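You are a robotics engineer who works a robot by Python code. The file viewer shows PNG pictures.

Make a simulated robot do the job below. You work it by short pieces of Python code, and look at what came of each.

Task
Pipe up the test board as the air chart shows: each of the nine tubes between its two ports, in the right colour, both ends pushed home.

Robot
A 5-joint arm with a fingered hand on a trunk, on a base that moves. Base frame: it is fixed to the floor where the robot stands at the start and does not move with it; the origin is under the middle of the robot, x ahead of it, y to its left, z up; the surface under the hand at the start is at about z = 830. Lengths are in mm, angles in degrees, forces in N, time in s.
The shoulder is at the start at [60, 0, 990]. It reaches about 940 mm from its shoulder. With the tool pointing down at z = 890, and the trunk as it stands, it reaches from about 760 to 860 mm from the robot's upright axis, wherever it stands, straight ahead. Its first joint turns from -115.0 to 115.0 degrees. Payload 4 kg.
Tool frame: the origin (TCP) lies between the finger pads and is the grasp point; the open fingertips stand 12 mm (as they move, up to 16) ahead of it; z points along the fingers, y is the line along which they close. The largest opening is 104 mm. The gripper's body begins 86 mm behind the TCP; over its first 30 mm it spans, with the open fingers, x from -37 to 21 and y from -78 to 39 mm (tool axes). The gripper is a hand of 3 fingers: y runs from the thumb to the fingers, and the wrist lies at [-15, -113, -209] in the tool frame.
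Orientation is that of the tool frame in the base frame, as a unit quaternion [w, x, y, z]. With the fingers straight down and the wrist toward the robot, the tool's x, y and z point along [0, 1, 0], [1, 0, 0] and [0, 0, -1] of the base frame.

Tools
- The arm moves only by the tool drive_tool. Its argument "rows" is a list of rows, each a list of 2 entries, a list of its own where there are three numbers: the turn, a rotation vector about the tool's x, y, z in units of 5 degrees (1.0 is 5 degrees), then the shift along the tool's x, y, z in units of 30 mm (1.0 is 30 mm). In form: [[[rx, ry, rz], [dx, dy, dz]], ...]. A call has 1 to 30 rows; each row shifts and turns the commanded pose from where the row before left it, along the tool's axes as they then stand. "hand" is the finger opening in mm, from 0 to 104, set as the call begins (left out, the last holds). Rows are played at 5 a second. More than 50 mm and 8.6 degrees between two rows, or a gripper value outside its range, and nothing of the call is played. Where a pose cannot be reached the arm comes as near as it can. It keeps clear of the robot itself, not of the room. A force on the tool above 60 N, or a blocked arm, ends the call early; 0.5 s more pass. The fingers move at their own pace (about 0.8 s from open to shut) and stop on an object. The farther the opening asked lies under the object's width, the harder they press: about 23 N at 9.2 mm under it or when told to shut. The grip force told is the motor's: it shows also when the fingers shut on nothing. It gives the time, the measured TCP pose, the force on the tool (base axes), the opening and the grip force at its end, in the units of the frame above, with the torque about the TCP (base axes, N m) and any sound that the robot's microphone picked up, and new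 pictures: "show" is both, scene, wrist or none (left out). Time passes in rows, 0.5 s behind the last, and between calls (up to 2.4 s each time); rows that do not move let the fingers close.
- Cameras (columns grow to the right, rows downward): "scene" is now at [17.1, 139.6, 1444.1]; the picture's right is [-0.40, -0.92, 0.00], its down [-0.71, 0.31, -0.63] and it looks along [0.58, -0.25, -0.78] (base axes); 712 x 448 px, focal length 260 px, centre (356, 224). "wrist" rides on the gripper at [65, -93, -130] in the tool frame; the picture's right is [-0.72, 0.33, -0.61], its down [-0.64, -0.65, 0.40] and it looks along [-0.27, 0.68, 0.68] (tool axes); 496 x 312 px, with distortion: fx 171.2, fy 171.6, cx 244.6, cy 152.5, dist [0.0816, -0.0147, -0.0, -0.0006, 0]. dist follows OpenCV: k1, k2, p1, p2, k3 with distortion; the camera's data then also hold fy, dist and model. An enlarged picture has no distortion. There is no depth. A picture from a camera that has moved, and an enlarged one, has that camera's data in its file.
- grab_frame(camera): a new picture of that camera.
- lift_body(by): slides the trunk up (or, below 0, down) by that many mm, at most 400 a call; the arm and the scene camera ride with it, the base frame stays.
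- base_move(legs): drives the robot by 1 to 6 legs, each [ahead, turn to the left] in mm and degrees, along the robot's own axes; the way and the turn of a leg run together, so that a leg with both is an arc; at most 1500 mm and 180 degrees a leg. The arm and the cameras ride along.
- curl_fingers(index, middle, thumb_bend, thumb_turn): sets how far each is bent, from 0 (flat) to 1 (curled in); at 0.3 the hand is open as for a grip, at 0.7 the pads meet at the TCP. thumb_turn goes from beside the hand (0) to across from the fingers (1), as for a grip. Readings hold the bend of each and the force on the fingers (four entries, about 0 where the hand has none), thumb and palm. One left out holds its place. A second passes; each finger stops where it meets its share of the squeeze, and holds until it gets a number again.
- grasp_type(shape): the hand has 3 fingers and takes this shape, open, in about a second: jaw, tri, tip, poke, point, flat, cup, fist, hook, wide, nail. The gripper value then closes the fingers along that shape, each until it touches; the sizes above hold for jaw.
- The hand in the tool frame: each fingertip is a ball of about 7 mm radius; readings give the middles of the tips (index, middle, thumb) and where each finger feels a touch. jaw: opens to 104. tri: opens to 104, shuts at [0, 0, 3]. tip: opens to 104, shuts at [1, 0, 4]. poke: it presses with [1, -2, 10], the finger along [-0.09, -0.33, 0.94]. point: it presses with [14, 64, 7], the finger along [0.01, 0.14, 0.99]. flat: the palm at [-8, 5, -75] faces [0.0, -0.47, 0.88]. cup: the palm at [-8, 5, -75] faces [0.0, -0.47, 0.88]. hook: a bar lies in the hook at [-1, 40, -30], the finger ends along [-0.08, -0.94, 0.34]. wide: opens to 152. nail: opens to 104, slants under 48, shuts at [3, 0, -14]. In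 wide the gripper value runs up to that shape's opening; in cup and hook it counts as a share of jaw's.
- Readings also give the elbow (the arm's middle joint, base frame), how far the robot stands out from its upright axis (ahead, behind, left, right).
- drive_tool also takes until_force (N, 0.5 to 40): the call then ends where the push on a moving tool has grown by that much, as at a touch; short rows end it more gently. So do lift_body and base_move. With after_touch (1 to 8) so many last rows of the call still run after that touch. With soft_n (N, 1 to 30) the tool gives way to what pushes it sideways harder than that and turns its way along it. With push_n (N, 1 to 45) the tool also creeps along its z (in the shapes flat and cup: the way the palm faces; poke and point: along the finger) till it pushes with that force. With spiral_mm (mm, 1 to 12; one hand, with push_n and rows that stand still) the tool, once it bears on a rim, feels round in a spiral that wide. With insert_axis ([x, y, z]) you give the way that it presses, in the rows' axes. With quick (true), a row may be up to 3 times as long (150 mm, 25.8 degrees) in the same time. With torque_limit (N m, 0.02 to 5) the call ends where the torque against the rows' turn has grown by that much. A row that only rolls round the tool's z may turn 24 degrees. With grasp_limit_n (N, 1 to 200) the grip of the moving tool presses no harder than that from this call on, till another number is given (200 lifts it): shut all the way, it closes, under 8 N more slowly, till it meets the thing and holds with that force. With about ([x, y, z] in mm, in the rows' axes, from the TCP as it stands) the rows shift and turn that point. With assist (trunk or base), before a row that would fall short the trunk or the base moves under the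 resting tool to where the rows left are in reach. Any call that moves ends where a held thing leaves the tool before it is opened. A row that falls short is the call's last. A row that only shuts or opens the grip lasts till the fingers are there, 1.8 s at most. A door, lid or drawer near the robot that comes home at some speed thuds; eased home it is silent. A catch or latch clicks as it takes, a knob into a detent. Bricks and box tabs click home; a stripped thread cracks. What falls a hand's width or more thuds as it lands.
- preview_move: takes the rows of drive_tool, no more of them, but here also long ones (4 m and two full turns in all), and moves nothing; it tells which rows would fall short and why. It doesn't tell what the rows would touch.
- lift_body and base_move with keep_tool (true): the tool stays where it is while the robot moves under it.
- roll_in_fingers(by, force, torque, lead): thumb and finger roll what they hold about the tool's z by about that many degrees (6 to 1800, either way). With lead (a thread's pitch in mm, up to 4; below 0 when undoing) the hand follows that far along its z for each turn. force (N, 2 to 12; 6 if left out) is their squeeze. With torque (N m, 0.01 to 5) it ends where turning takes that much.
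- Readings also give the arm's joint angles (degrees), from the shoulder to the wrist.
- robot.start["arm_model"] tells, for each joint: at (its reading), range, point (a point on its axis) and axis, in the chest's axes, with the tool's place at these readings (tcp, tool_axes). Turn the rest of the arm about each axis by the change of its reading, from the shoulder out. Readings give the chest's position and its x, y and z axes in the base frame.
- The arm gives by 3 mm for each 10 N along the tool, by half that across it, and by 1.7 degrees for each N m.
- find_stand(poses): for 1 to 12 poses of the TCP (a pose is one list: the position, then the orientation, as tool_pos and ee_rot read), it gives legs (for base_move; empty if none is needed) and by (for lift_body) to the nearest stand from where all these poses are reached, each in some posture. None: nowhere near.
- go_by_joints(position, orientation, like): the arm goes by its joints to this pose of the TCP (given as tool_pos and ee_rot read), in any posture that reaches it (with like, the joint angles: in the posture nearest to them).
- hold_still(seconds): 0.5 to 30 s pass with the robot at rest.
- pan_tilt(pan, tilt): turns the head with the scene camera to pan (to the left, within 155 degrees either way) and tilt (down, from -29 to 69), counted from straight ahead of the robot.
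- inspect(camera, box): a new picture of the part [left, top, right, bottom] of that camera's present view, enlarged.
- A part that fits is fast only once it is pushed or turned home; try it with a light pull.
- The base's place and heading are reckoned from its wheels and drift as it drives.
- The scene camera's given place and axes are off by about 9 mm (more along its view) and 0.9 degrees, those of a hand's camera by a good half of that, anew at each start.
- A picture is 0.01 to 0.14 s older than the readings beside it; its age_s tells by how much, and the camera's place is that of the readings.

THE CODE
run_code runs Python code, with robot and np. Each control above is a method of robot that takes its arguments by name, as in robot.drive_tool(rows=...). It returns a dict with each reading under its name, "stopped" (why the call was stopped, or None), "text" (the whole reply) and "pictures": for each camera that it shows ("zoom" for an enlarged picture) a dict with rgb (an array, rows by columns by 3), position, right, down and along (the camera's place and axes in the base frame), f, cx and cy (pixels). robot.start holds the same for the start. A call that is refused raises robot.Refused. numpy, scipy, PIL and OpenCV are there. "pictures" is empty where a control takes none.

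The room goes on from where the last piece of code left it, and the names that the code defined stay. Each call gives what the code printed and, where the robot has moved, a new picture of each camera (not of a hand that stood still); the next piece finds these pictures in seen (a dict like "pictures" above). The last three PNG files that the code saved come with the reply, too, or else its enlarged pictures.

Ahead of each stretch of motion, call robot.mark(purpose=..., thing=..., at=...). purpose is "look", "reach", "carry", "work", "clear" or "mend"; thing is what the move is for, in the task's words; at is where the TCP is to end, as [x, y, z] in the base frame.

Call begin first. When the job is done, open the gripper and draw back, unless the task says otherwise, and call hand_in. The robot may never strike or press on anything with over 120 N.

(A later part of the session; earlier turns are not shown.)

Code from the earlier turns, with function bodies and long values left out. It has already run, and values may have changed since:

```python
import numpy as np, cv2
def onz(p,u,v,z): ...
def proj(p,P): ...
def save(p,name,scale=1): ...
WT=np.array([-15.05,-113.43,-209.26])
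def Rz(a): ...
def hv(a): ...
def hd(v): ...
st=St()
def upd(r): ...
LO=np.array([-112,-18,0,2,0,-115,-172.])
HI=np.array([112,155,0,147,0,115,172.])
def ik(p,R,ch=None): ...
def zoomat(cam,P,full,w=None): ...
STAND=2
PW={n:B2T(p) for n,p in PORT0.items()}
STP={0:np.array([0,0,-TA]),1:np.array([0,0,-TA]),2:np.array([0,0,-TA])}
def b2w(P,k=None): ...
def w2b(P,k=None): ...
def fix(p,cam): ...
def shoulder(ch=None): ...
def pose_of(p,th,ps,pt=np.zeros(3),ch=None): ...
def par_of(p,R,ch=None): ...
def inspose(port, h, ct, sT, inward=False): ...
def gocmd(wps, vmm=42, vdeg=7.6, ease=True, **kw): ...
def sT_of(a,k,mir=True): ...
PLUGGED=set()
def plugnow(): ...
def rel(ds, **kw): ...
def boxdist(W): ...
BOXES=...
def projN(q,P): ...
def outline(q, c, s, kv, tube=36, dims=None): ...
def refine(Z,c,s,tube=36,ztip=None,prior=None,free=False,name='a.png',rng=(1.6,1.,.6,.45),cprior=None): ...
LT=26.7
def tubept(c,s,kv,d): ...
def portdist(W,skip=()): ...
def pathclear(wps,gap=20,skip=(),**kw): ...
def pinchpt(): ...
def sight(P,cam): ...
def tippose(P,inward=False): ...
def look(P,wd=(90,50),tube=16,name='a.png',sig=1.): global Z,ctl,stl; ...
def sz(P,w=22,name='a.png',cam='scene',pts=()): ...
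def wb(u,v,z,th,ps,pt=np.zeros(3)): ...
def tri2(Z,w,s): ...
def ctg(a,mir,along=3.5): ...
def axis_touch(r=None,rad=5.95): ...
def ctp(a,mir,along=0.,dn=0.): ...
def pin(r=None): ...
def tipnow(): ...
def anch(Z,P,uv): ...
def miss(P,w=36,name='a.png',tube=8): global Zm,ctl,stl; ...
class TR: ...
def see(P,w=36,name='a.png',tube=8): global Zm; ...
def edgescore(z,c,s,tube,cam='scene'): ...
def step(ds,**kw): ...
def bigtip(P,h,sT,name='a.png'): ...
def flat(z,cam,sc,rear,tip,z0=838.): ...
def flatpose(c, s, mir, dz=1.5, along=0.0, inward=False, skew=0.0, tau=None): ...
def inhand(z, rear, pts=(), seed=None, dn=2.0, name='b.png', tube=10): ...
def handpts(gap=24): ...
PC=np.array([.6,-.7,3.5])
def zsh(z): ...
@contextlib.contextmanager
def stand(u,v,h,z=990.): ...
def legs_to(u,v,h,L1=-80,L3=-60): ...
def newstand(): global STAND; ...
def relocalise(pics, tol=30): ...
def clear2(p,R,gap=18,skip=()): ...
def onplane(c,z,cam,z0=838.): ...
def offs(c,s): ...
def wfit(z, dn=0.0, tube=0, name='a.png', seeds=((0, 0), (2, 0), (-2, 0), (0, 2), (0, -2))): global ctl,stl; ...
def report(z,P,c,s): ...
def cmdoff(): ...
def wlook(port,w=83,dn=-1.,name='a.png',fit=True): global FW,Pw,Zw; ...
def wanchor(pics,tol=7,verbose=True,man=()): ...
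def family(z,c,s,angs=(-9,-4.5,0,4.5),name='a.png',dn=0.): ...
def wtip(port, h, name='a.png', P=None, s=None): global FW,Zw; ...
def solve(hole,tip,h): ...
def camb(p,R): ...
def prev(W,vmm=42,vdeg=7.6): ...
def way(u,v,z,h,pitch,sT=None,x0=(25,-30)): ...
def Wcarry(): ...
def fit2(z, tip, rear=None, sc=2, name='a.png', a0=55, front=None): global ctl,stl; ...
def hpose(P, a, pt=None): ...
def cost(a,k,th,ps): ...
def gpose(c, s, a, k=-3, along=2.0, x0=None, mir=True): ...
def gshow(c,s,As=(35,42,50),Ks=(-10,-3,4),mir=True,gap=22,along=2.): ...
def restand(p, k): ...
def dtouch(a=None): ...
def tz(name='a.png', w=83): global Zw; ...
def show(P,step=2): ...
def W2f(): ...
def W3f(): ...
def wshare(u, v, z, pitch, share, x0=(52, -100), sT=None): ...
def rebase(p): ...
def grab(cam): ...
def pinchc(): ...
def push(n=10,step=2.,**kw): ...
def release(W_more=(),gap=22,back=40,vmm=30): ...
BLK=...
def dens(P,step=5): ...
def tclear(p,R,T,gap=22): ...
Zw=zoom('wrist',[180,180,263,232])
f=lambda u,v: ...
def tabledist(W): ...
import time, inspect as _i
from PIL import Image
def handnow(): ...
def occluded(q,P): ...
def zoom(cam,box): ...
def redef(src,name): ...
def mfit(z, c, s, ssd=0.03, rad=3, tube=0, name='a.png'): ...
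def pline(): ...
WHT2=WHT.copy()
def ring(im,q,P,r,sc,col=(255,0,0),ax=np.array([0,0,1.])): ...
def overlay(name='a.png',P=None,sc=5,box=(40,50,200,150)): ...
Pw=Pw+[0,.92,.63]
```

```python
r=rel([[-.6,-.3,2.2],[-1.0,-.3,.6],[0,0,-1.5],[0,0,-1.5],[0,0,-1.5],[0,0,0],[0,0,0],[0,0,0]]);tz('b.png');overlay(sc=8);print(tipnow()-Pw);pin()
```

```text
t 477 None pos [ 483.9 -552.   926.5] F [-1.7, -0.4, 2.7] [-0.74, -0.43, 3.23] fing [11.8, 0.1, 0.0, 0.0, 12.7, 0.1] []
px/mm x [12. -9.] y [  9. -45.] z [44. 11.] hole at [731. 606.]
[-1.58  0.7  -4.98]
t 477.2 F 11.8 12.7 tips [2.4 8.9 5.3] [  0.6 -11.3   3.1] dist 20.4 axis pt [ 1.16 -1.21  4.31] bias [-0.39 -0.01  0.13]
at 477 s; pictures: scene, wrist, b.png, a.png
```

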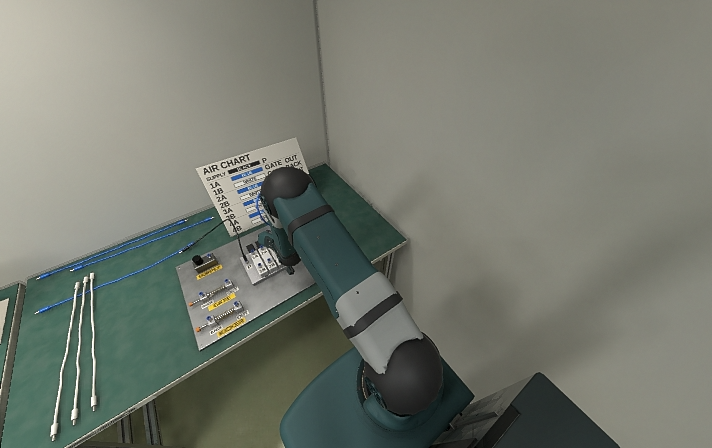

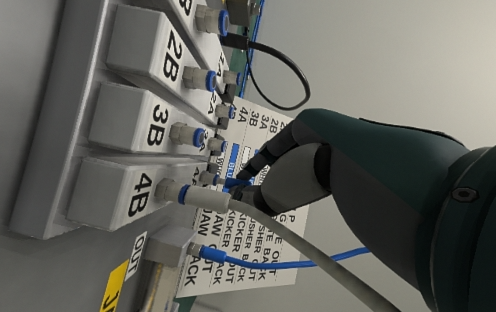

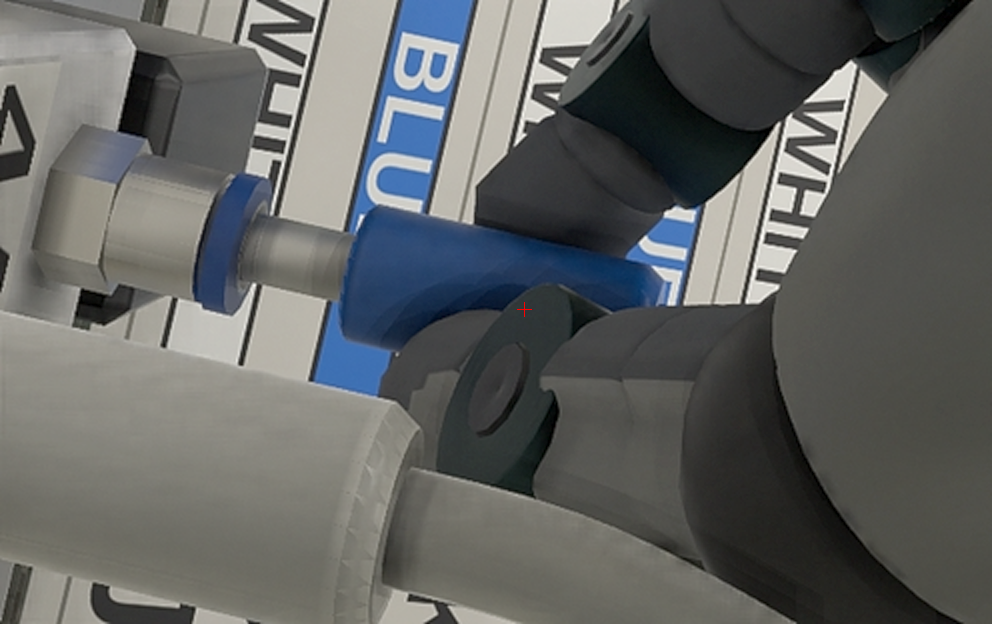

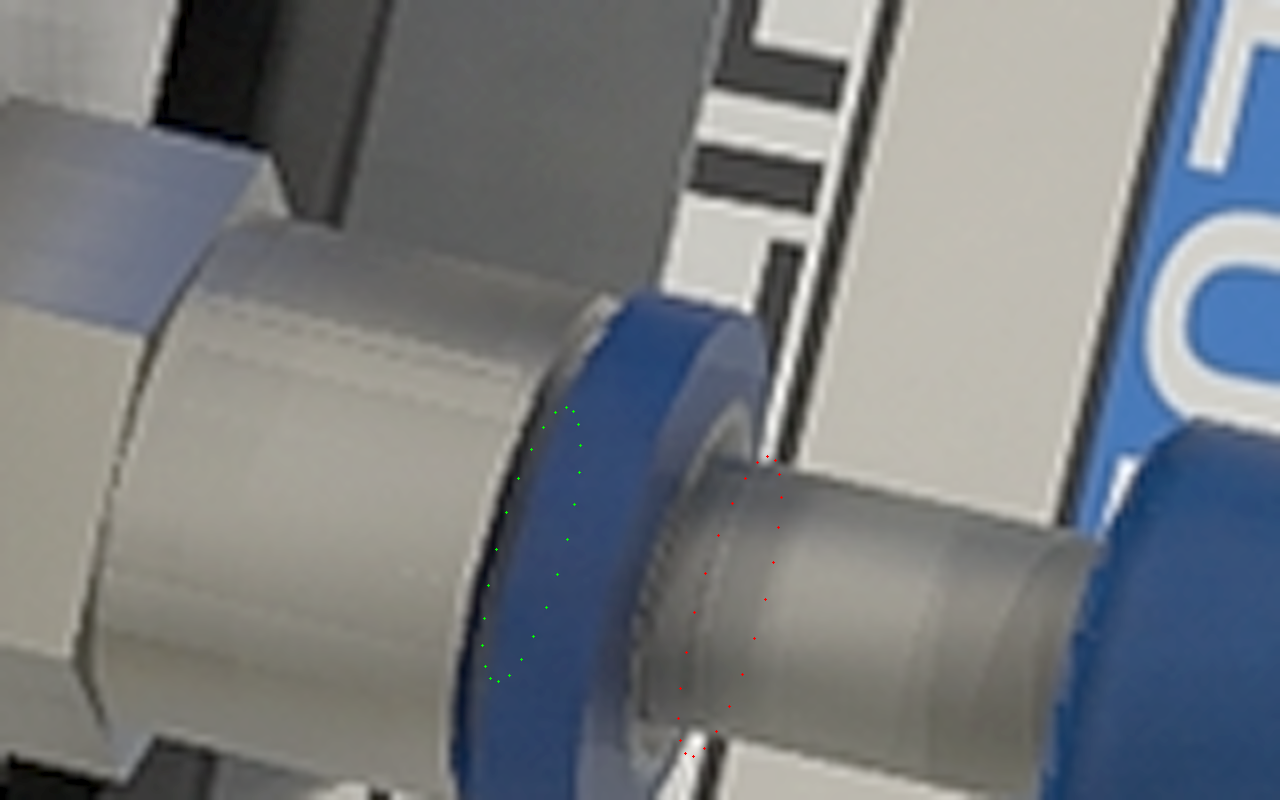

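```python
def push2(n,dx=-.26,dy=0.,step=2.,still=3,**kw):
    r=rel([[dx,dy,-step]]*n+[[0,0,0]]*still,**kw);return any('snap' in l for l in r['text'].split('\n') if 'heard' in l)
ok=push2(7,hand=0,grasp_limit_n=22);print(ok);tz('b.png');pin();print(r['text'][:0],st.r['wrist_torque'] if 'wrist_torque' in st.r else st.r.keys())
```

```text
t 479 None pos [ 483.1 -551.2  918.4] F [1.8, -0.2, 14.7] [1.27, -0.02, 14.14] fing [22.4, 0.1, 0.0, 0.0, 21.7, 0.1] []
False
t 479.3 F 22.4 21.7 tips [1.3 9.1 5.4] [-1.  -9.6  2.5] dist 19.1 axis pt [0.85 0.45 2.38] bias [ 0.81  0.6  -1.94]
 dict_keys(['stopped', 'text', 'clock', 'tool_pos', 'ee_rot', 'wrist_force', 'mean force', 'ft_torque', 'finger_gap', 'grip_force', 'shape', 'bend', 'finger forces', 'fingertips', 'touch', 'joint angles', 'elbow', "joints allow a turn about the tool's z of", 'trunk travel left (down, up)', 'robot x, y, heading', 'stands out', 'chest position', 'chest axes', 'head pan, tilt', 'pictures'])
at 479 s; pictures: scene, wrist, b.png
```

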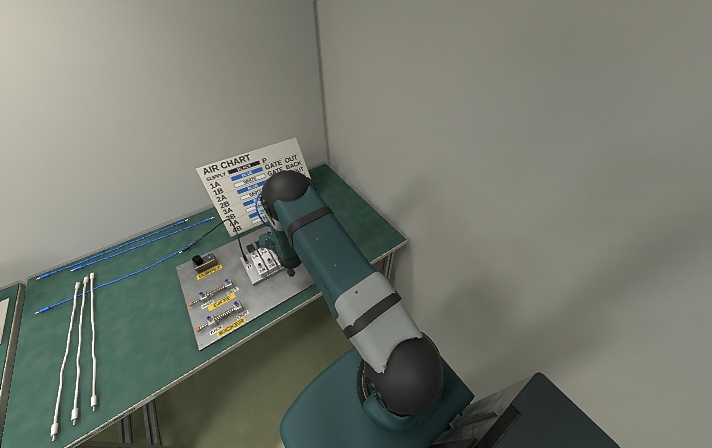

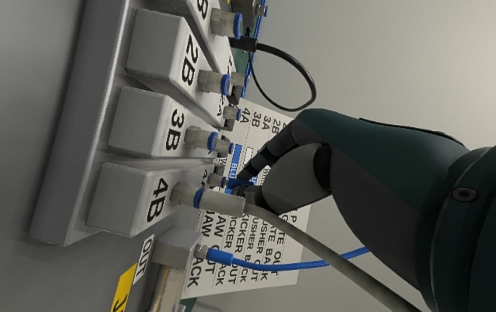

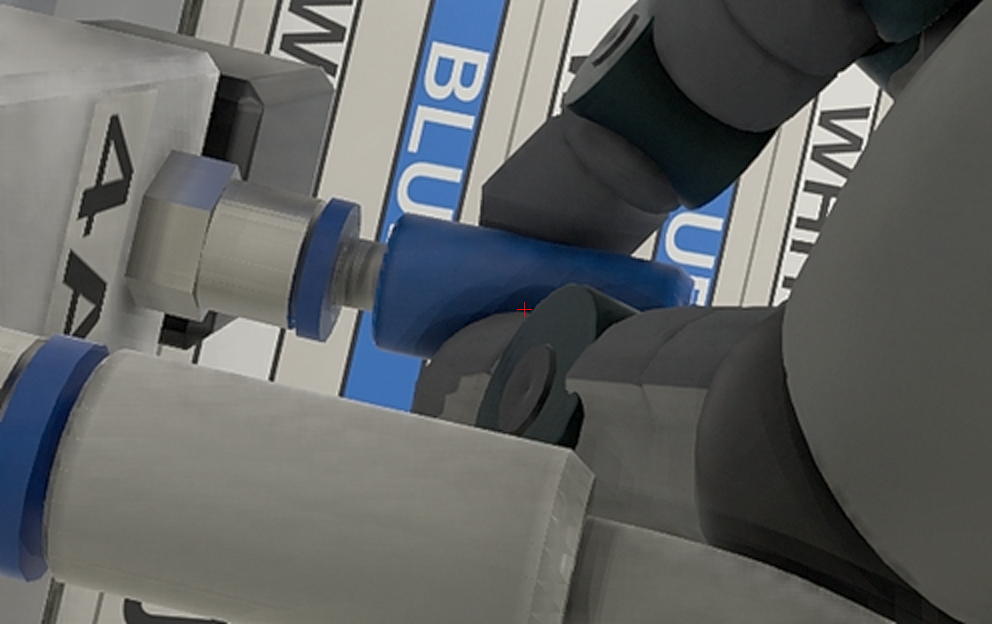

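```python
ok=push2(3,dx=-.05);print(ok);tz('b.png');pin()
```

```text
t 481 None pos [ 482.7 -550.7  914. ] F [1.3, 0.2, 16.8] [1.14, -0.22, 16.46] fing [22.3, 0.0, 0.0, 0.1, 21.7, 0.1] ['heard: snap']
True
t 480.6 F 22.3 21.7 tips [1.3 9.1 5.4] [-1.  -9.6  2.5] dist 19.1 axis pt [-0.23 -0.03  3.66] bias [-0.45  0.14 -0.37]
at 481 s; pictures: scene, wrist, b.png
```

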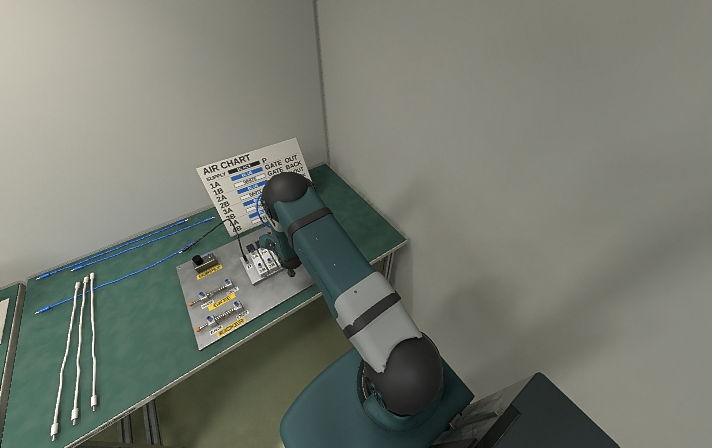

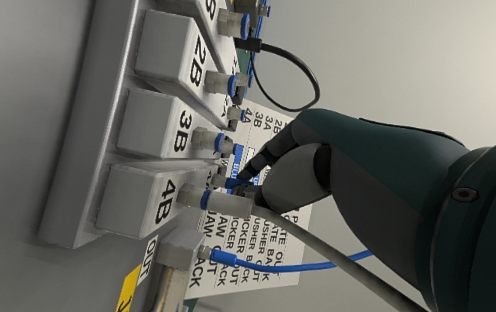

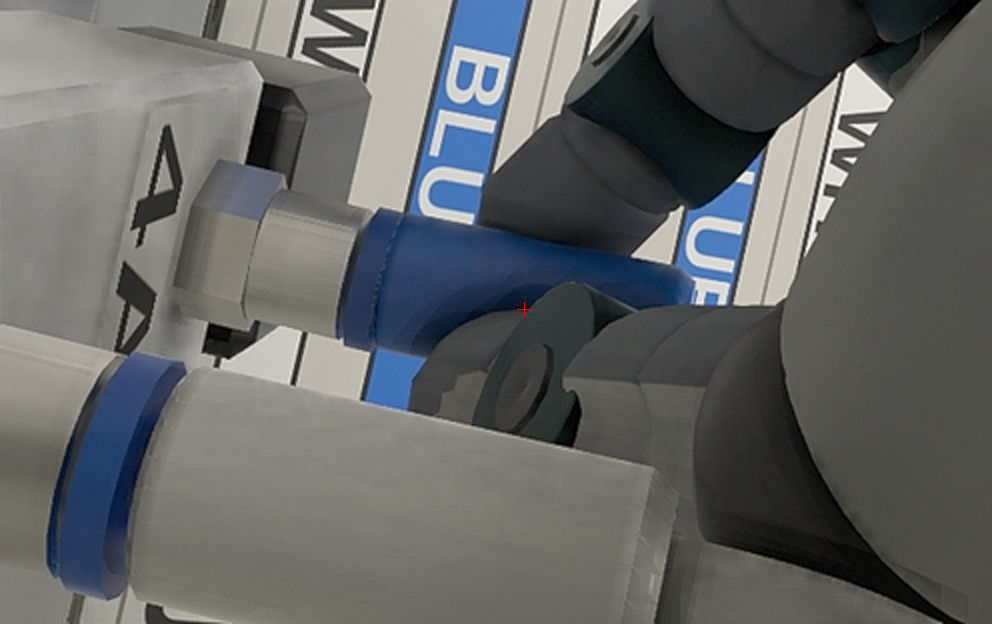

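```python
r=rel([[.4,0,3]]*4+[[0,0,0]]*3);tz('b.png')
print(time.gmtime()[3:5])
```

```text
t 482 None pos [ 483.5 -552.1  917.4] F [-0.1, -2.5, -2.1] [0.61, -2.08, -1.72] fing [20.6, 0.0, 0.1, 0.0, 21.8, 0.1] []
(8, 27)
at 482 s; pictures: scene, wrist, b.png
```

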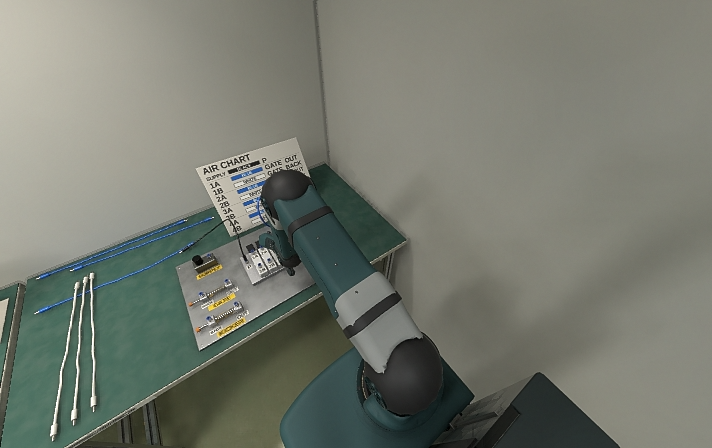

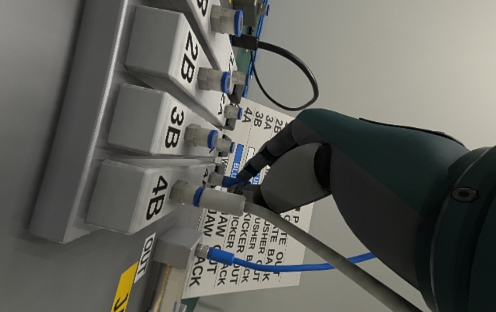

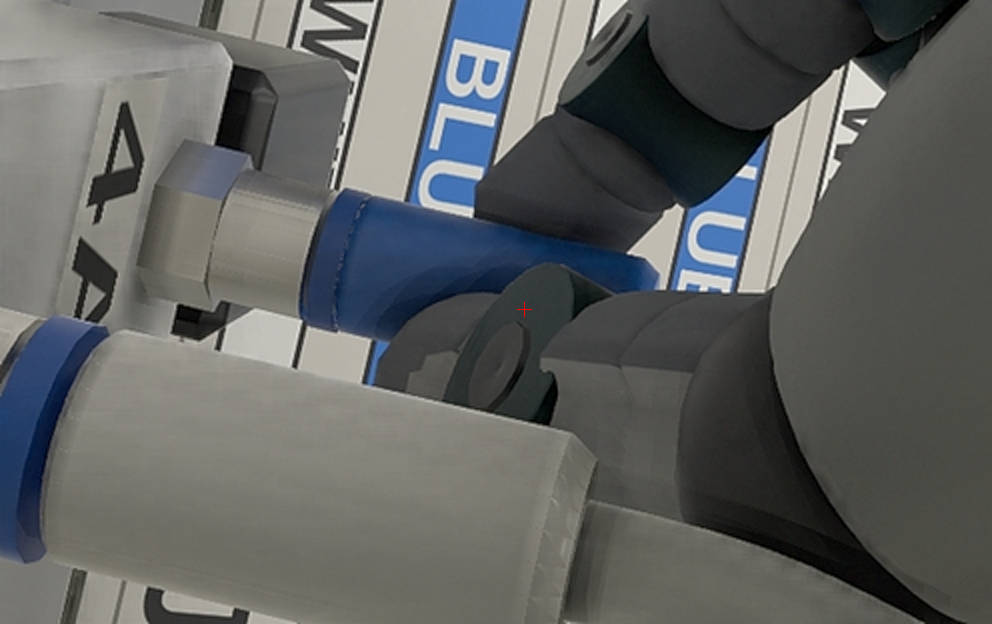

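```python
r=rel([[.2,-.3,2]]*2+[[0,0,0]]*3);tz('b.png');PLUGGED.add('4A')
from scipy.optimize import minimize
def arch(a,b,L=425,n=40):
    A=PW[a]+[0,0,26];B=PW[b]+[0,0,26];d=B-A;S=np.hypot(d[0],d[1]);e=np.r_[d[:2]/S,0];ds=L/n
    t0=np.linspace(np.pi/2,-np.pi/2,n)+.8*np.sin(np.linspace(0,2*np.pi,n))*(.64-S/L)*2
    so=minimize(lambda t:(np.diff(np.r_[np.pi/2,t,-np.pi/2])**2).sum(),t0,constraints=[dict(type='eq',fun=lambda t:[np.cos(t).sum()*ds-S,np.sin(t).sum()*ds-d[2]])],method='SLSQP',options=dict(maxiter=300))
    t=so.x;X=np.r_[0,np.cumsum(np.cos(t))*ds];Zz=np.r_[0,np.cumsum(np.sin(t))*ds];C=A+X[:,None]*e+Zz[:,None]*[0,0,1.]
    C=np.r_[[PW[a]+[0,0,5]],[PW[a]+[0,0,15]],C,[PW[b]+[0,0,15]],[PW[b]+[0,0,5]]];return np.r_[C,(C[1:]+C[:-1])/2]
PAIRS=[('4B','JB'),('4A','JO'),('P','SUP'),('1A','GO'),('1B','GB'),('2A','PO'),('2B','PB'),('3A','KO'),('3B','KB')]
AR={a:arch(a,b) for a,b in PAIRS};print({a:int(AR[a][:,2].max()) for a in AR})
def handat(port,a,rad,h=-14):
    sT=sT_of(a,-5);ct=PC+1.5*sT;p_,R_=inspose('4A',h,ct,sT);tipb=w2b(PW['4A']);az=hd((p_+R_@WT)-shoulder())
    H=handpts(12);H=np.r_[H,[[-15,-113,-209,50]]];Wd=(p_+H[:,:3]@R_.T)-tipb
    w=Wd[-1];Wd=np.r_[Wd,[w+np.array([-np.cos(np.radians(az))*.3,-np.sin(np.radians(az))*.3,.95])*t for t in (50,100)]];rr=np.r_[H[:,3],45,45]
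    return Wd@Rz(rad-az).T+PW[port],rr
for a in (36,48):
  print('a',a,'      ',[x for x,_ in PAIRS])
  for port in ['3A','3B','2A','2B','1A','1B','PO','PB','GO','GB','KO','KB','SUP']:
    for rad in (-30,0,25):
        Hh,rr=handat(port,a,rad);row=[]
        for x,y in PAIRS:
            if port in (x,y): row.append('   .');continue
            d=(np.linalg.norm(Hh[:,None]-AR[x][None],axis=2)-rr[:,None]-3).min();row.append('%4d'%d if d<15 else '    ')
        print('%4s %4d'%(port,rad),' '.join(row))
```

```text
t 483 None pos [ 484.3 -553.6  917.4] F [-1.9, -1.3, -10.8] [-1.59, -1.71, -8.89] fing [20.2, 0.1, 0.0, 0.0, 23.1, 0.0] []
{'4B': 1086, '4A': 1104, 'P': 1083, '1A': 1091, '1B': 1076, '2A': 1077, '2B': 1063, '3A': 1063, '3B': 1045}
a 36        ['4B', '4A', 'P', '1A', '1B', '2A', '2B', '3A', '3B']
  3A  -30                  -3  -13    0   13    .  -31
  3A    0                   1         0  -16    .  -12
  3A   25    0   14        14        -9  -31    .    1
  3B  -30                        5         0         .
  3B    0                        7         0         .
  3B   25   14                           -10         .
  2A  -30            -11   -4  -31    .       -40  -33
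  2A    0             -5   -3   -7    .    6    8  -29
  2A   25              7   -8    7    .  -22   14  -15
  2B  -30                      -15         .    8    0
  2B    0                       -7         .         9
  2B   25                       -8         .        14
  1A  -30             -5    .  -14            -28  -30
  1A    0              0    .  -22            -10  -39
  1A   25             -4    .  -16   14    2   11  -29
  1B  -30                        .            -14   -7
  1B    0                        .                  13
  1B   25                        .        14          
  PO  -30                             .               
  PO    0                             .               
  PO   25                             .               
  PB  -30                                  .          
  PB    0                                  .          
  PB   25                                  .          
  GO  -30                   .    4                 -15
  GO    0                   .   13             -2  -23
  GO   25                   .                 -30   -6
  GB  -30                        .                    
  GB    0                        .                  11
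  GB   25                        .                 -21
  KO  -30                                       .  -10
  KO    0                                       .    3
  KO   25                                       .     
  KB  -30                                            .
  KB    0                                            .
  KB   25                                            .
 SUP  -30              .         7                    
 SUP    0              .  -13  -44                    
 SUP   25              .  -33  -43             -7    0
a 48        ['4B', '4A', 'P', '1A', '1B', '2A', '2B', '3A', '3B']
  3A  -30             10  -13  -22   -1    8    .  -30
  3A    0                   3    9   -6  -20    .  -23
  3A   25    4   13                  -6  -17    .  -16
  3B  -30                       -9        -2         .
  3B    0                        5        -5         .
  3B   25   13                            -6         .
  2A  -30            -18    0  -10    .       -40  -39
  2A    0             -6   -7  -19    .    0       -13
  2A   25             10   -6   -5    .  -22   13  -20
  2B  -30                        0         .    8     
  2B    0                       -7         .          
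  2B   25                       -6         .        13
  1A  -30             -7    .   11            -32  -48
  1A    0             -3    .   -4              4  -16
  1A   25             -8    .  -19   13    7       -13
  1B  -30                        .            -14    3
  1B    0                        .                    
  1B   25                        .        13          
  PO  -30                             .               
  PO    0                             .               
  PO   25                             .               
  PB  -30                             3    .          
  PB    0                                  .          
  PB   25                                  .          
  GO  -30                   .   -3                 -17
  GO    0                   .   14              2   -8
  GO   25                   .                 -28     
  GB  -30                        .                    
  GB    0                        .                  10
  GB   25                        .                 -21
  KO  -30                                       .  -11
  KO    0                                       .   11
  KO   25                                       .     
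  KB  -30                                            .
  KB    0                                            .
  KB   25                                            .
 SUP  -30              .         4                    
 SUP    0              .   -9  -30                  -6
 SUP   25              .  -20  -14            -32  -34
at 483 s; pictures: scene, wrist, b.png
```

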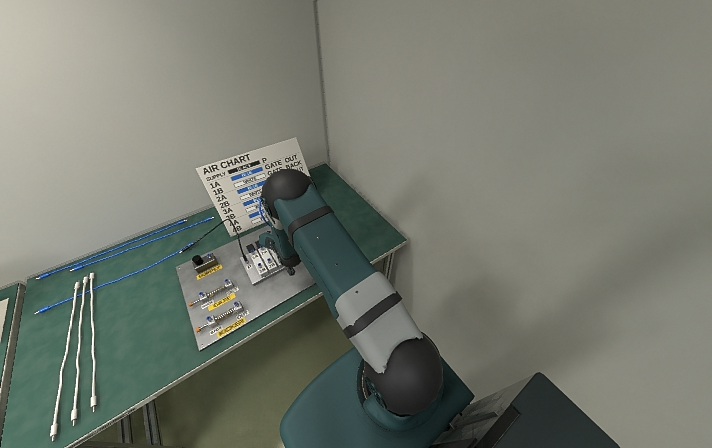

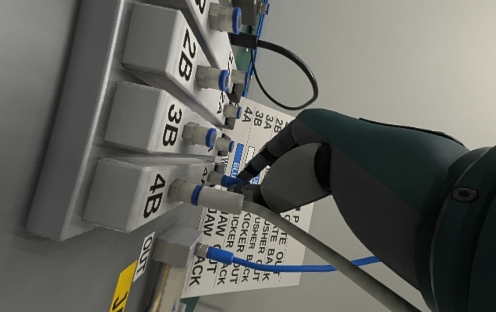

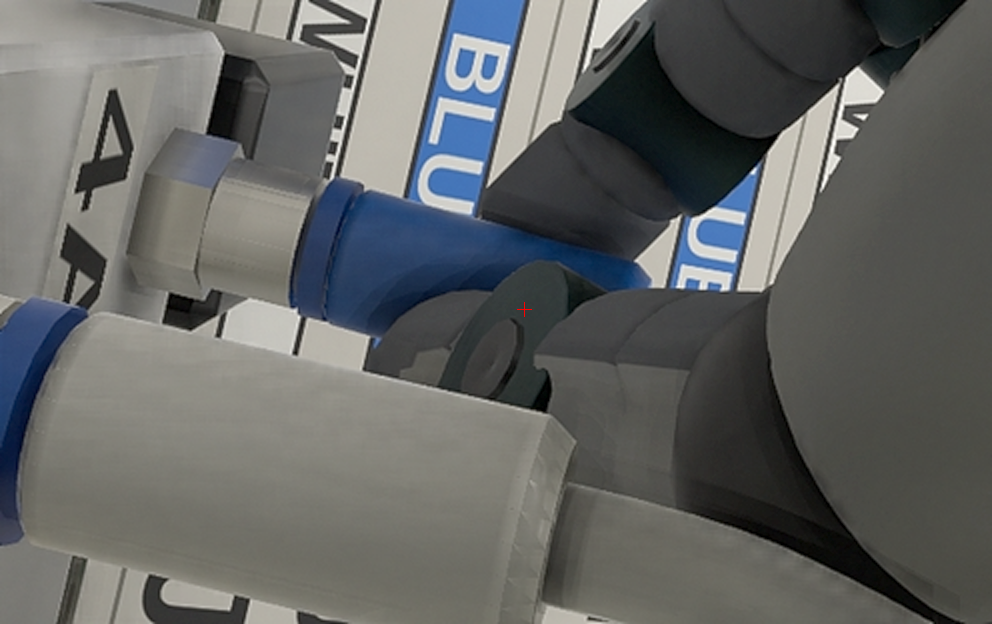

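```python
print(st.r['trunk travel left (down, up)'],st.r['stands out'],LO,HI)
th,ps=par_of(st.p,st.R)
Wm=[wb(440,-440,1010,32,-50),wb(400,-330,1020,45,-25)]
W0=[np.r_[st.p-st.R[:,2]*22+[0,0,6],th,ps],np.r_[st.p-st.R[:,2]*40+[0,0,18],th,ps]]
P=pathclear(W0+Wm,20,skip=('4A',),vmm=36);print([tclear(a,b,BLK,20)[0] for a,b in P],[tclear(a,b,WHT2,20)[0] for a,b in P])
robot.mark(purpose='clear',thing='blue tube end in 4A',at=Wm[-1][:3].tolist())
if all(ik(*a)[2] for a in P):
    r=rel([[0,0,-3],[0,0,0]],hand=20,grasp_limit_n=11);r=gocmd(W0+Wm,vmm=36)
    fs=grab('scene');z=zoomat('scene',w2b(np.array([745,-220,838.])),fix(fs,'scene'),90);save(z,'a.png',2)
```

```text
[-773.0, 217.0] [732.0, 286.0, 326.0, 326.0] [-112.  -18.    0.    2.    0. -115. -172.] [112. 155.   0. 147.   0. 115. 172.]
n 10 all ok True qmin [-21.  36.   0. 104.   0. -53. -62.] qmax [ -2.  62.   0. 122.   0. -18. -25.]
[11.8, 30.3, 44.3, 64.6, 90.1, 102.5, 110.6, 125.3, 127.3, 124.2]
[68, 70, 74, 84, 91, 98, 111, 128, 142, 148] [-2, 13, 30, 48, 77, 108, 141, 174, 198, 208]
t 484 None pos [ 484.9 -552.7  918.9] F [-0.2, 0.1, 0.4] None fing [0.0, 0.1, 0.0, 0.1, 0.0, 0.0] []
t 487 stop None pos [ 373.5 -338.1 1020.9] err [-3.37 -1.18  0.9 ] rot err 0.2 F [-0.4, 0.1, -0.1] gap 20.5 grip 0.0
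at 487 s; pictures: scene, wrist, a.png
```

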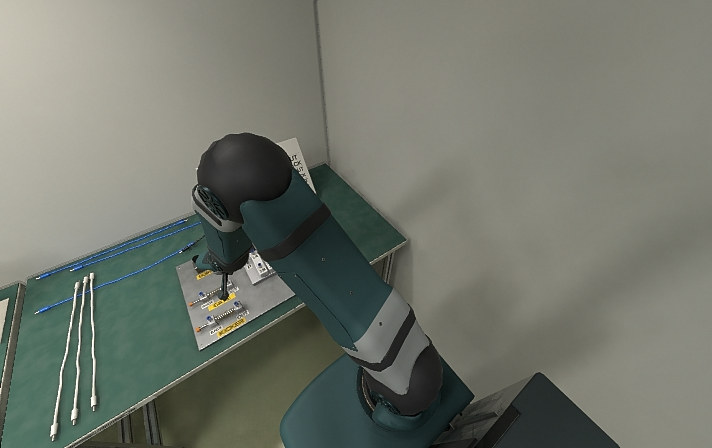

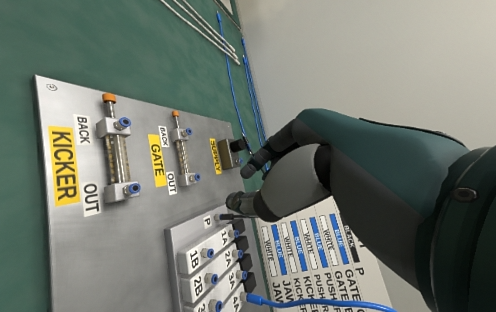

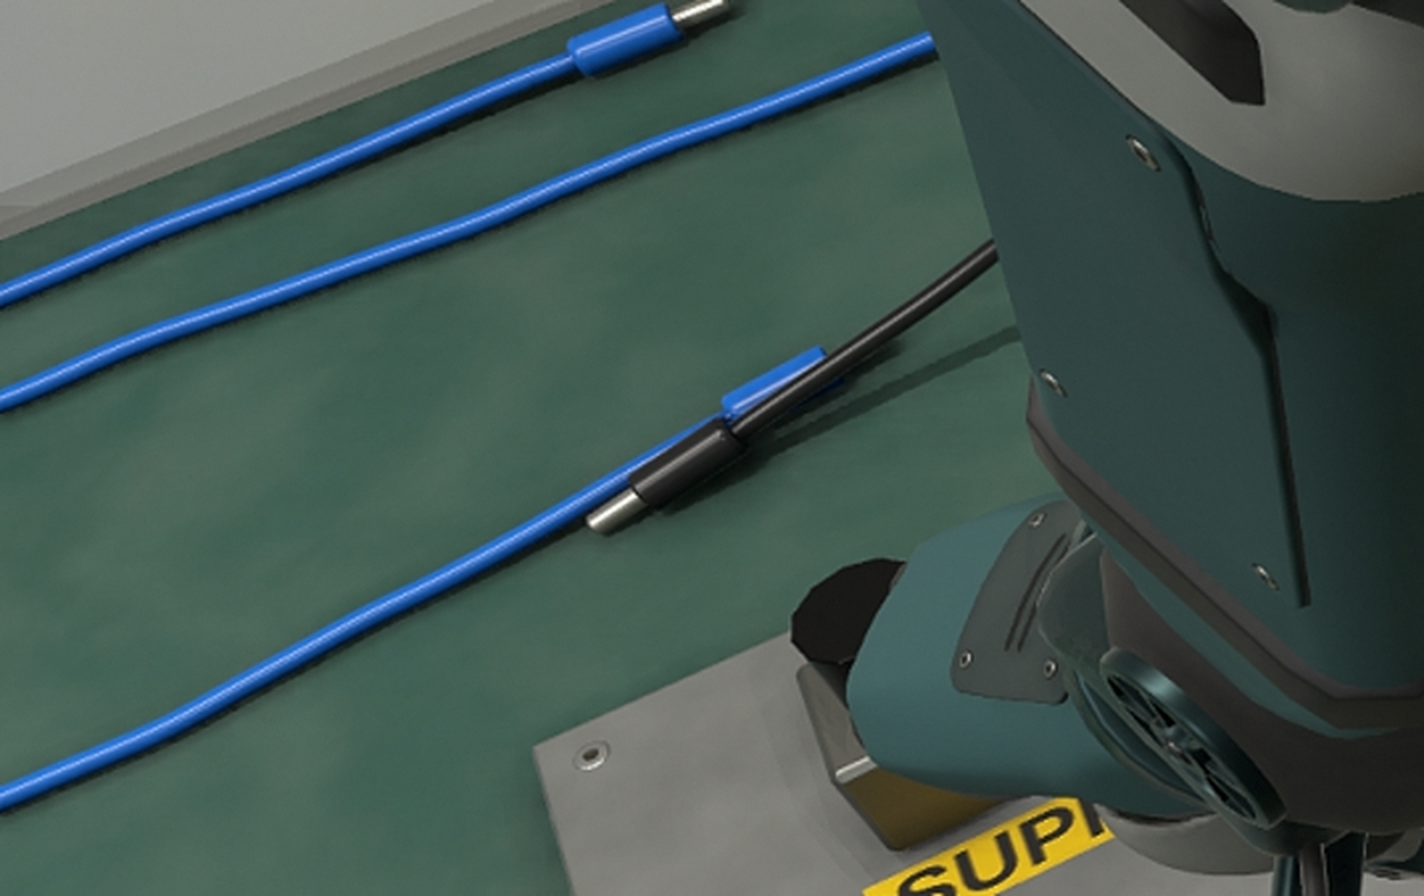

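```python
q=fix(z,'scene');A=onz(q,594/2,523/2,835.3);B=onz(q,733/2,432/2,843.5);print(b2w(A),b2w(B),np.linalg.norm(A-B))
s=(A-B)/np.linalg.norm(A-B);c=A-LT*s
cK,sK,kv=refine({'scene':z},c,s,tube=30,ztip=832.2,name='a.png');cKw=b2w(cK);sKw=Rz(STP[STAND][2])@sK;print(cKw,sKw)
for uv in [(775,380),(690,432),(600,490),(500,552),(300,655)]: print(b2w(onz(q,uv[0]/2,uv[1]/2,838 if uv[0]>700 else 835)).round())
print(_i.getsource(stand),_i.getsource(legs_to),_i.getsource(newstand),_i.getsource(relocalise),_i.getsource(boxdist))
```

```text
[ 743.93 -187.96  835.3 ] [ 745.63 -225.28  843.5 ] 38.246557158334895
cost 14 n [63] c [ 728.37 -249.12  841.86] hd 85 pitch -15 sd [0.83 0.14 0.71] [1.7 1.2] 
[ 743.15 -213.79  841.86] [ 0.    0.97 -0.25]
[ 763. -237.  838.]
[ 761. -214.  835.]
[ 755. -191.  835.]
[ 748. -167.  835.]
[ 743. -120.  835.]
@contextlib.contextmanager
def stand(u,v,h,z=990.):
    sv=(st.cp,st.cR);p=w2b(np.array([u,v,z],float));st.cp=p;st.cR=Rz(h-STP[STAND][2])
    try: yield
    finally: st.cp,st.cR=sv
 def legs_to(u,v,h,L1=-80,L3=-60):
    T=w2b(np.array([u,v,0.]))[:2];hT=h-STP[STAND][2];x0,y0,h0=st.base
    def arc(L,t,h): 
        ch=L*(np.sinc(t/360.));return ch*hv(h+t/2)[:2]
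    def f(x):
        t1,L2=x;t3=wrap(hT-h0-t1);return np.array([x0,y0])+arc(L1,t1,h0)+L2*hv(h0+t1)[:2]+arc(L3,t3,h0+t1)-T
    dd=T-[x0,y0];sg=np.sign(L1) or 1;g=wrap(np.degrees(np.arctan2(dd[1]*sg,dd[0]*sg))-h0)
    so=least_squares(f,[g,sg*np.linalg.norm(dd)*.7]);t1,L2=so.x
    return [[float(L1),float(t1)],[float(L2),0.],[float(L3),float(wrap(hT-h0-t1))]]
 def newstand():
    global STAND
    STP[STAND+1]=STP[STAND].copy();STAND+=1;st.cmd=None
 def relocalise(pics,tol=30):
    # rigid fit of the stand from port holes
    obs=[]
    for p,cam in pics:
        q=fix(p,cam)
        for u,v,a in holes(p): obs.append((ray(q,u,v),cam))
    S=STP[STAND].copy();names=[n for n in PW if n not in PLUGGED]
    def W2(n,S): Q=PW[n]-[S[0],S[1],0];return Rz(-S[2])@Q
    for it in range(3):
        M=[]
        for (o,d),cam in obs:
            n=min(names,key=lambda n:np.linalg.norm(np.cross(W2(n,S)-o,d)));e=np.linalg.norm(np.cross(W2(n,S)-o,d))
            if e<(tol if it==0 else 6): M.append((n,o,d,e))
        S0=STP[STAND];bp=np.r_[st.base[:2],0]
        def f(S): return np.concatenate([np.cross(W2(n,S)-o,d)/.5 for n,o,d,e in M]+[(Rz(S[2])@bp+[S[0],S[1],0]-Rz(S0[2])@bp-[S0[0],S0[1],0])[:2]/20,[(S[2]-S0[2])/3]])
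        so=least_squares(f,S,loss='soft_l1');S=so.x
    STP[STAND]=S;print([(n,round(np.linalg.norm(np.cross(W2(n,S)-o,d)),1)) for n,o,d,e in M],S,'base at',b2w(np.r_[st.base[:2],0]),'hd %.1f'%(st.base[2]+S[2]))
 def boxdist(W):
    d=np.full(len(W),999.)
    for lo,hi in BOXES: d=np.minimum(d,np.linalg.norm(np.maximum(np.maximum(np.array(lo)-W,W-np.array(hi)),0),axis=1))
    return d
at 487 s; pictures: a.png
```

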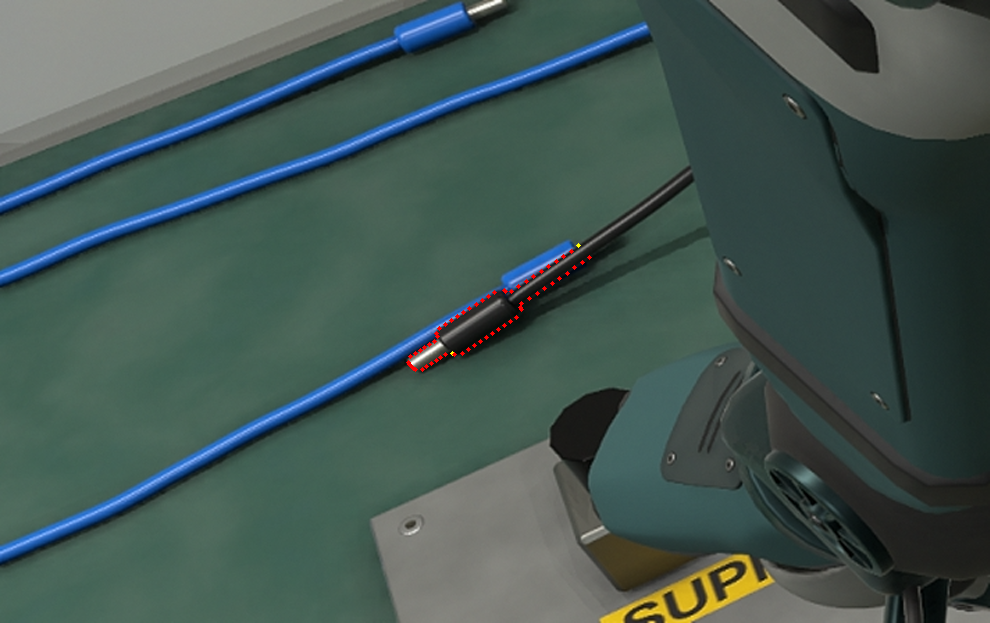

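```python
def bdir(h,p=0.): v=hv(h-STP[STAND][2])*np.cos(np.radians(p));v[2]=np.sin(np.radians(p));return v
def jq(p,R): q,_,ok=ik(p,R);return ok,q[[0,1,3,5,6]].round().astype(int).tolist()
print(BOXES)
for (u,v,h) in [(30,-480,10),(30,-560,15),(-20,-560,15),(30,-630,20)]:
    with stand(u,v,h,1259):
        print('stand',u,v,h)
        for a in (42,50):
            for k in (-8,0):
                for p,R,x in gpose(w2b(cKw),bdir(90,-15),a,k,1.5,x0=(50,30)):
                    print('  pinch',a,k,x.round(),jq(p,R),'ypitch %.0f'%np.degrees(np.arcsin(R[2,1])),clear2(p,R,16))
            sT=sT_of(a,-5);p,R=inspose('SUP',-15,PC+1.5*sT,sT);print('  SUP',jq(p,R),clear2(p,R,12,('SUP',)))
        sT=sT_of(36,-5);p,R=inspose('2A',-15,PC+1.5*sT,sT);print('  2A',jq(p,R),clear2(p,R,12,('2A',)))
        p,R=inspose('2A',60,PC+1.5*sT,sT);print('  2A high',jq(p,R))
        p,R=pose_of(w2b(np.array([785,-240,840.])),53,0);print('  b3',jq(p,R),R[:,2].round(2))
        p,R=pose_of(w2b(np.array([160,-60,850.])),53,0);print('  edge',jq(p,R))
```

```text
[([595, -303, 841], [632, -228, 872]), ([602, -266, 841], [630, -238, 899]), ([415, -565, 841], [590, -368, 857]), ([425, -558, 841], [590, -412, 880]), ([545, -558, 841], [592, -412, 886]), ([458, -320, 841], [484, -210, 863]), ([463, -215, 841], [478, -165, 859]), ([349, -322, 841], [378, -210, 867]), ([355, -215, 841], [372, -165, 862]), ([535, -740, 841], [573, -612, 880]), ([545, -790, 841], [563, -740, 868]), ([360, -745, 841], [392, -618, 868]), ([367, -790, 841], [384, -745, 862]), ([775, -850, 832], [900, -385, 1100])]
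stand 30 -480 10
  SUP (True, [-11, 57, 118, -53, -52]) (4.8, 14.5, [2.0, 30.0, -15.0])
  SUP (True, [-12, 60, 119, -62, -59]) (4.0, 12.5, [2.0, 30.0, -15.0])
  2A (True, [7, 52, 138, -63, -47]) (16.2, 24.3, [2.0, 30.0, -15.0])
  2A high (True, [7, 35, 144, -53, -47])
  b3 (True, [-7, 81, 53, 8, 0]) [-0.  0. -1.]
  edge (True, [-68, 56, 130, -43, 0])
stand 30 -560 15
  SUP (True, [-13, 58, 113, -48, -52]) (4.7, 14.5, [2.0, 30.0, -15.0])
  pinch 50 -8 [ 6. 19.] (True, [-10, 91, 68, -64, 19]) ypitch 44 (-9.8, -33.6, [-15.0, -66.0, -146.0])
  SUP (True, [-13, 61, 114, -57, -59]) (3.9, 12.5, [2.0, 30.0, -15.0])
  2A (True, [3, 52, 137, -62, -47]) (14.1, 23.0, [2.0, 30.0, -15.0])
  2A high (True, [3, 36, 143, -52, -47])
  b3 (True, [-7, 88, 38, 16, 0]) [-0.  0. -1.]
  edge (True, [-65, 58, 117, -32, 0])
stand -20 -560 15
  SUP (True, [-11, 60, 104, -42, -52]) (4.7, 14.5, [2.0, 30.0, -15.0])
  pinch 50 -8 [13. 22.] (True, [-8, 92, 57, -46, 22]) ypitch 36 (-8.3, -27.0, [-15.0, -66.0, -146.0])
  SUP (True, [-11, 63, 105, -50, -59]) (4.0, 12.5, [2.0, 30.0, -15.0])
  2A (True, [4, 52, 128, -54, -47]) (14.4, 23.1, [2.0, 30.0, -15.0])
  2A high (True, [4, 38, 134, -45, -47])
  b3 (False, [-6, 101, 12, 30, 0]) [-0.  0. -1.]
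  edge (True, [-59, 58, 115, -30, 0])
stand 30 -630 20
  pinch 42 -8 [45. 49.] (True, [-8, 84, 54, -3, 49]) ypitch -3 (1.6, 16.3, [0.0, -21.0, -13.0])
  SUP (True, [-13, 60, 106, -43, -52]) (4.7, 14.5, [2.0, 30.0, -15.0])
  pinch 50 -8 [-9. 12.] (True, [-9, 107, 43, -69, 12]) ypitch 60 (-11.7, -54.9, [-15.0, -113.0, -209.0])
  pinch 50 0 [43. 35.] (True, [-8, 84, 55, -6, 35]) ypitch 4 (-0.3, 14.6, [0.0, -21.0, -13.0])
  SUP (True, [-14, 62, 108, -52, -59]) (3.9, 12.5, [2.0, 30.0, -15.0])
  2A (True, [0, 51, 134, -59, -47]) (12.8, 22.5, [2.0, 30.0, -15.0])
  2A high (True, [0, 36, 140, -50, -47])
  b3 (False, [-7, 101, 12, 30, 0]) [-0.  0. -1.]
  edge (True, [-61, 61, 105, -22, 0])
at 487 s; pictures: none, as the robot has not moved
```

```python
LG=[[230.,8.]]
print(LG,st.base,STP[STAND])
robot.mark(purpose='reach',thing='free end of the black tube',at=w2b(np.array([600,-230,1020.])).tolist())
r=upd(robot.base_move(legs=LG));print(r['stopped'],st.base);newstand()
r=upd(robot.pan_tilt(pan=12,tilt=54))
fs=grab('scene');Image.fromarray(fs['rgb']).resize((1424,896),Image.LANCZOS).save('b.png')
print(b2w(np.r_[st.base[:2],0]),st.base[2]+STP[STAND][2],b2w(st.p))
```

```text
[[230.0, 8.0]] [-227.2 -491.2   -4.4] [ -3.13 -24.98   4.68]
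None [   1.  -489.5    4. ]
[  37.74 -512.77    0.  ] 8.683392915614869 [ 587.03 -230.58 1021.4 ]
at 490 s; pictures: scene, wrist, b.png
```

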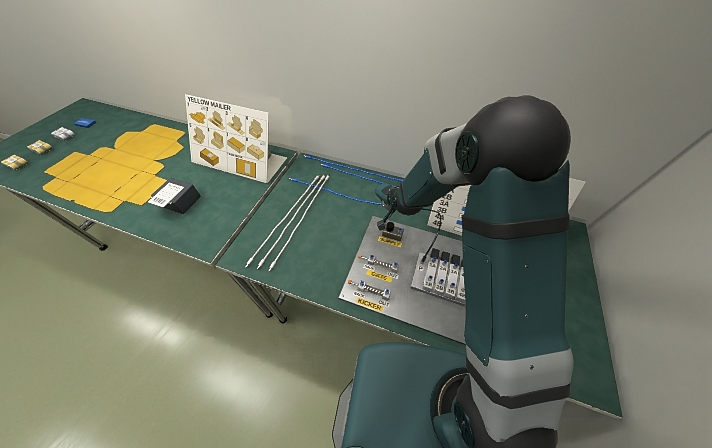

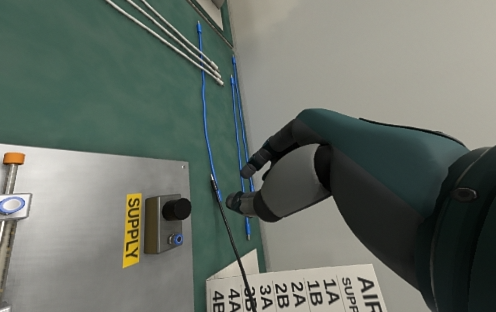

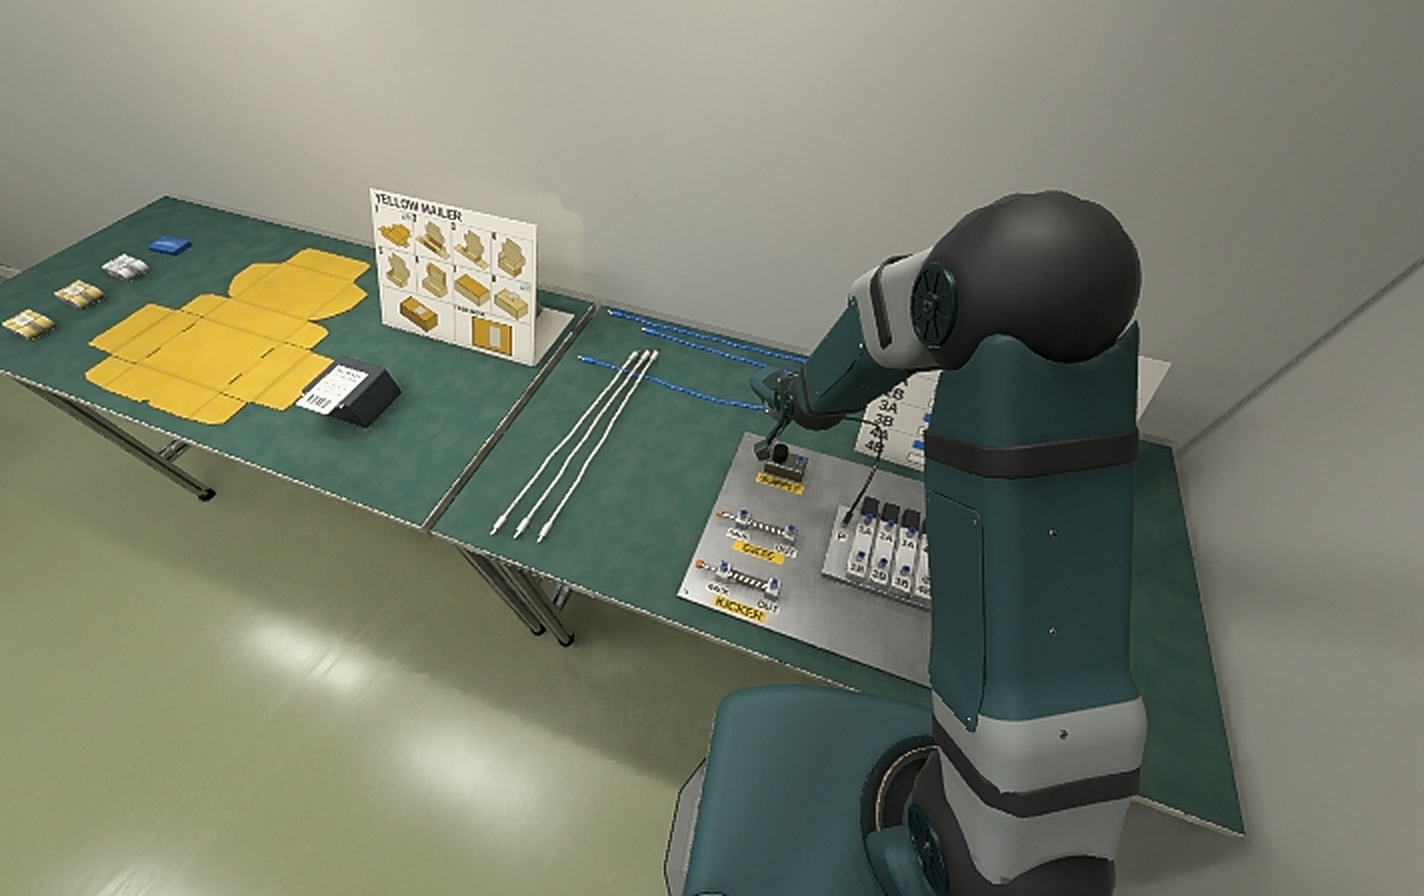

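```python
z1=zoom('scene',[350,235,469,310]);z2=zoom('scene',[380,215,499,290]);relocalise([(z1,'scene'),(z2,'scene')])
c=w2b(cKw);s=Rz(-STP[STAND][2])@sKw
fw=grab('wrist');zw=zoomat('wrist',c,fix(fw,'wrist'),83);zs=zoomat('wrist',w2b(PW['SUP']),fix(fw,'wrist'),83)
A=wanchor([zs,zoom('wrist',[0,180,83,232])]);print(A('SUP')-w2b(PW['SUP']))
c1,s1=mfit(zw,c,s,ssd=.05,tube=25);print(b2w(c1),c1-c)
```

```text
[('KO', np.float64(0.0)), ('3B', np.float64(0.0)), ('KB', np.float64(0.0)), ('2B', np.float64(0.1)), ('1B', np.float64(0.0)), ('3A', np.float64(0.0)), ('GO', np.float64(0.0)), ('2A', np.float64(0.0)), ('1A', np.float64(0.0)), ('GB', np.float64(0.0)), ('3B', np.float64(0.0)), ('2B', np.float64(0.0)), ('1B', np.float64(0.0)), ('3A', np.float64(0.0)), ('GO', np.float64(0.0)), ('2A', np.float64(0.1)), ('1A', np.float64(0.0)), ('SUP', np.float64(0.0))] [  1.09 -24.75   4.45] base at [  39.94 -512.7     0.  ] hd 8.4
anchor [('SUP', 0.01), ('GB', 0.01)] [ 0.06  0.92 -1.23  0.08 -0.    0.13] sd [0.72 0.78 0.45]
[ 0.2   1.14 -1.31]
cost 15 n [65] c [ 728.21 -243.77  838.88] hd 86 pitch -14 sd [1.71 0.16 1.57] [1.7 1.2] 
score 120
outward 209.9 along 62.5 toward index 110.3 skew 45 a,k [82. 44.]
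[ 746.01 -211.32  838.88] [ 3.04  2.24 -2.98]
at 490 s; pictures: a.png
```

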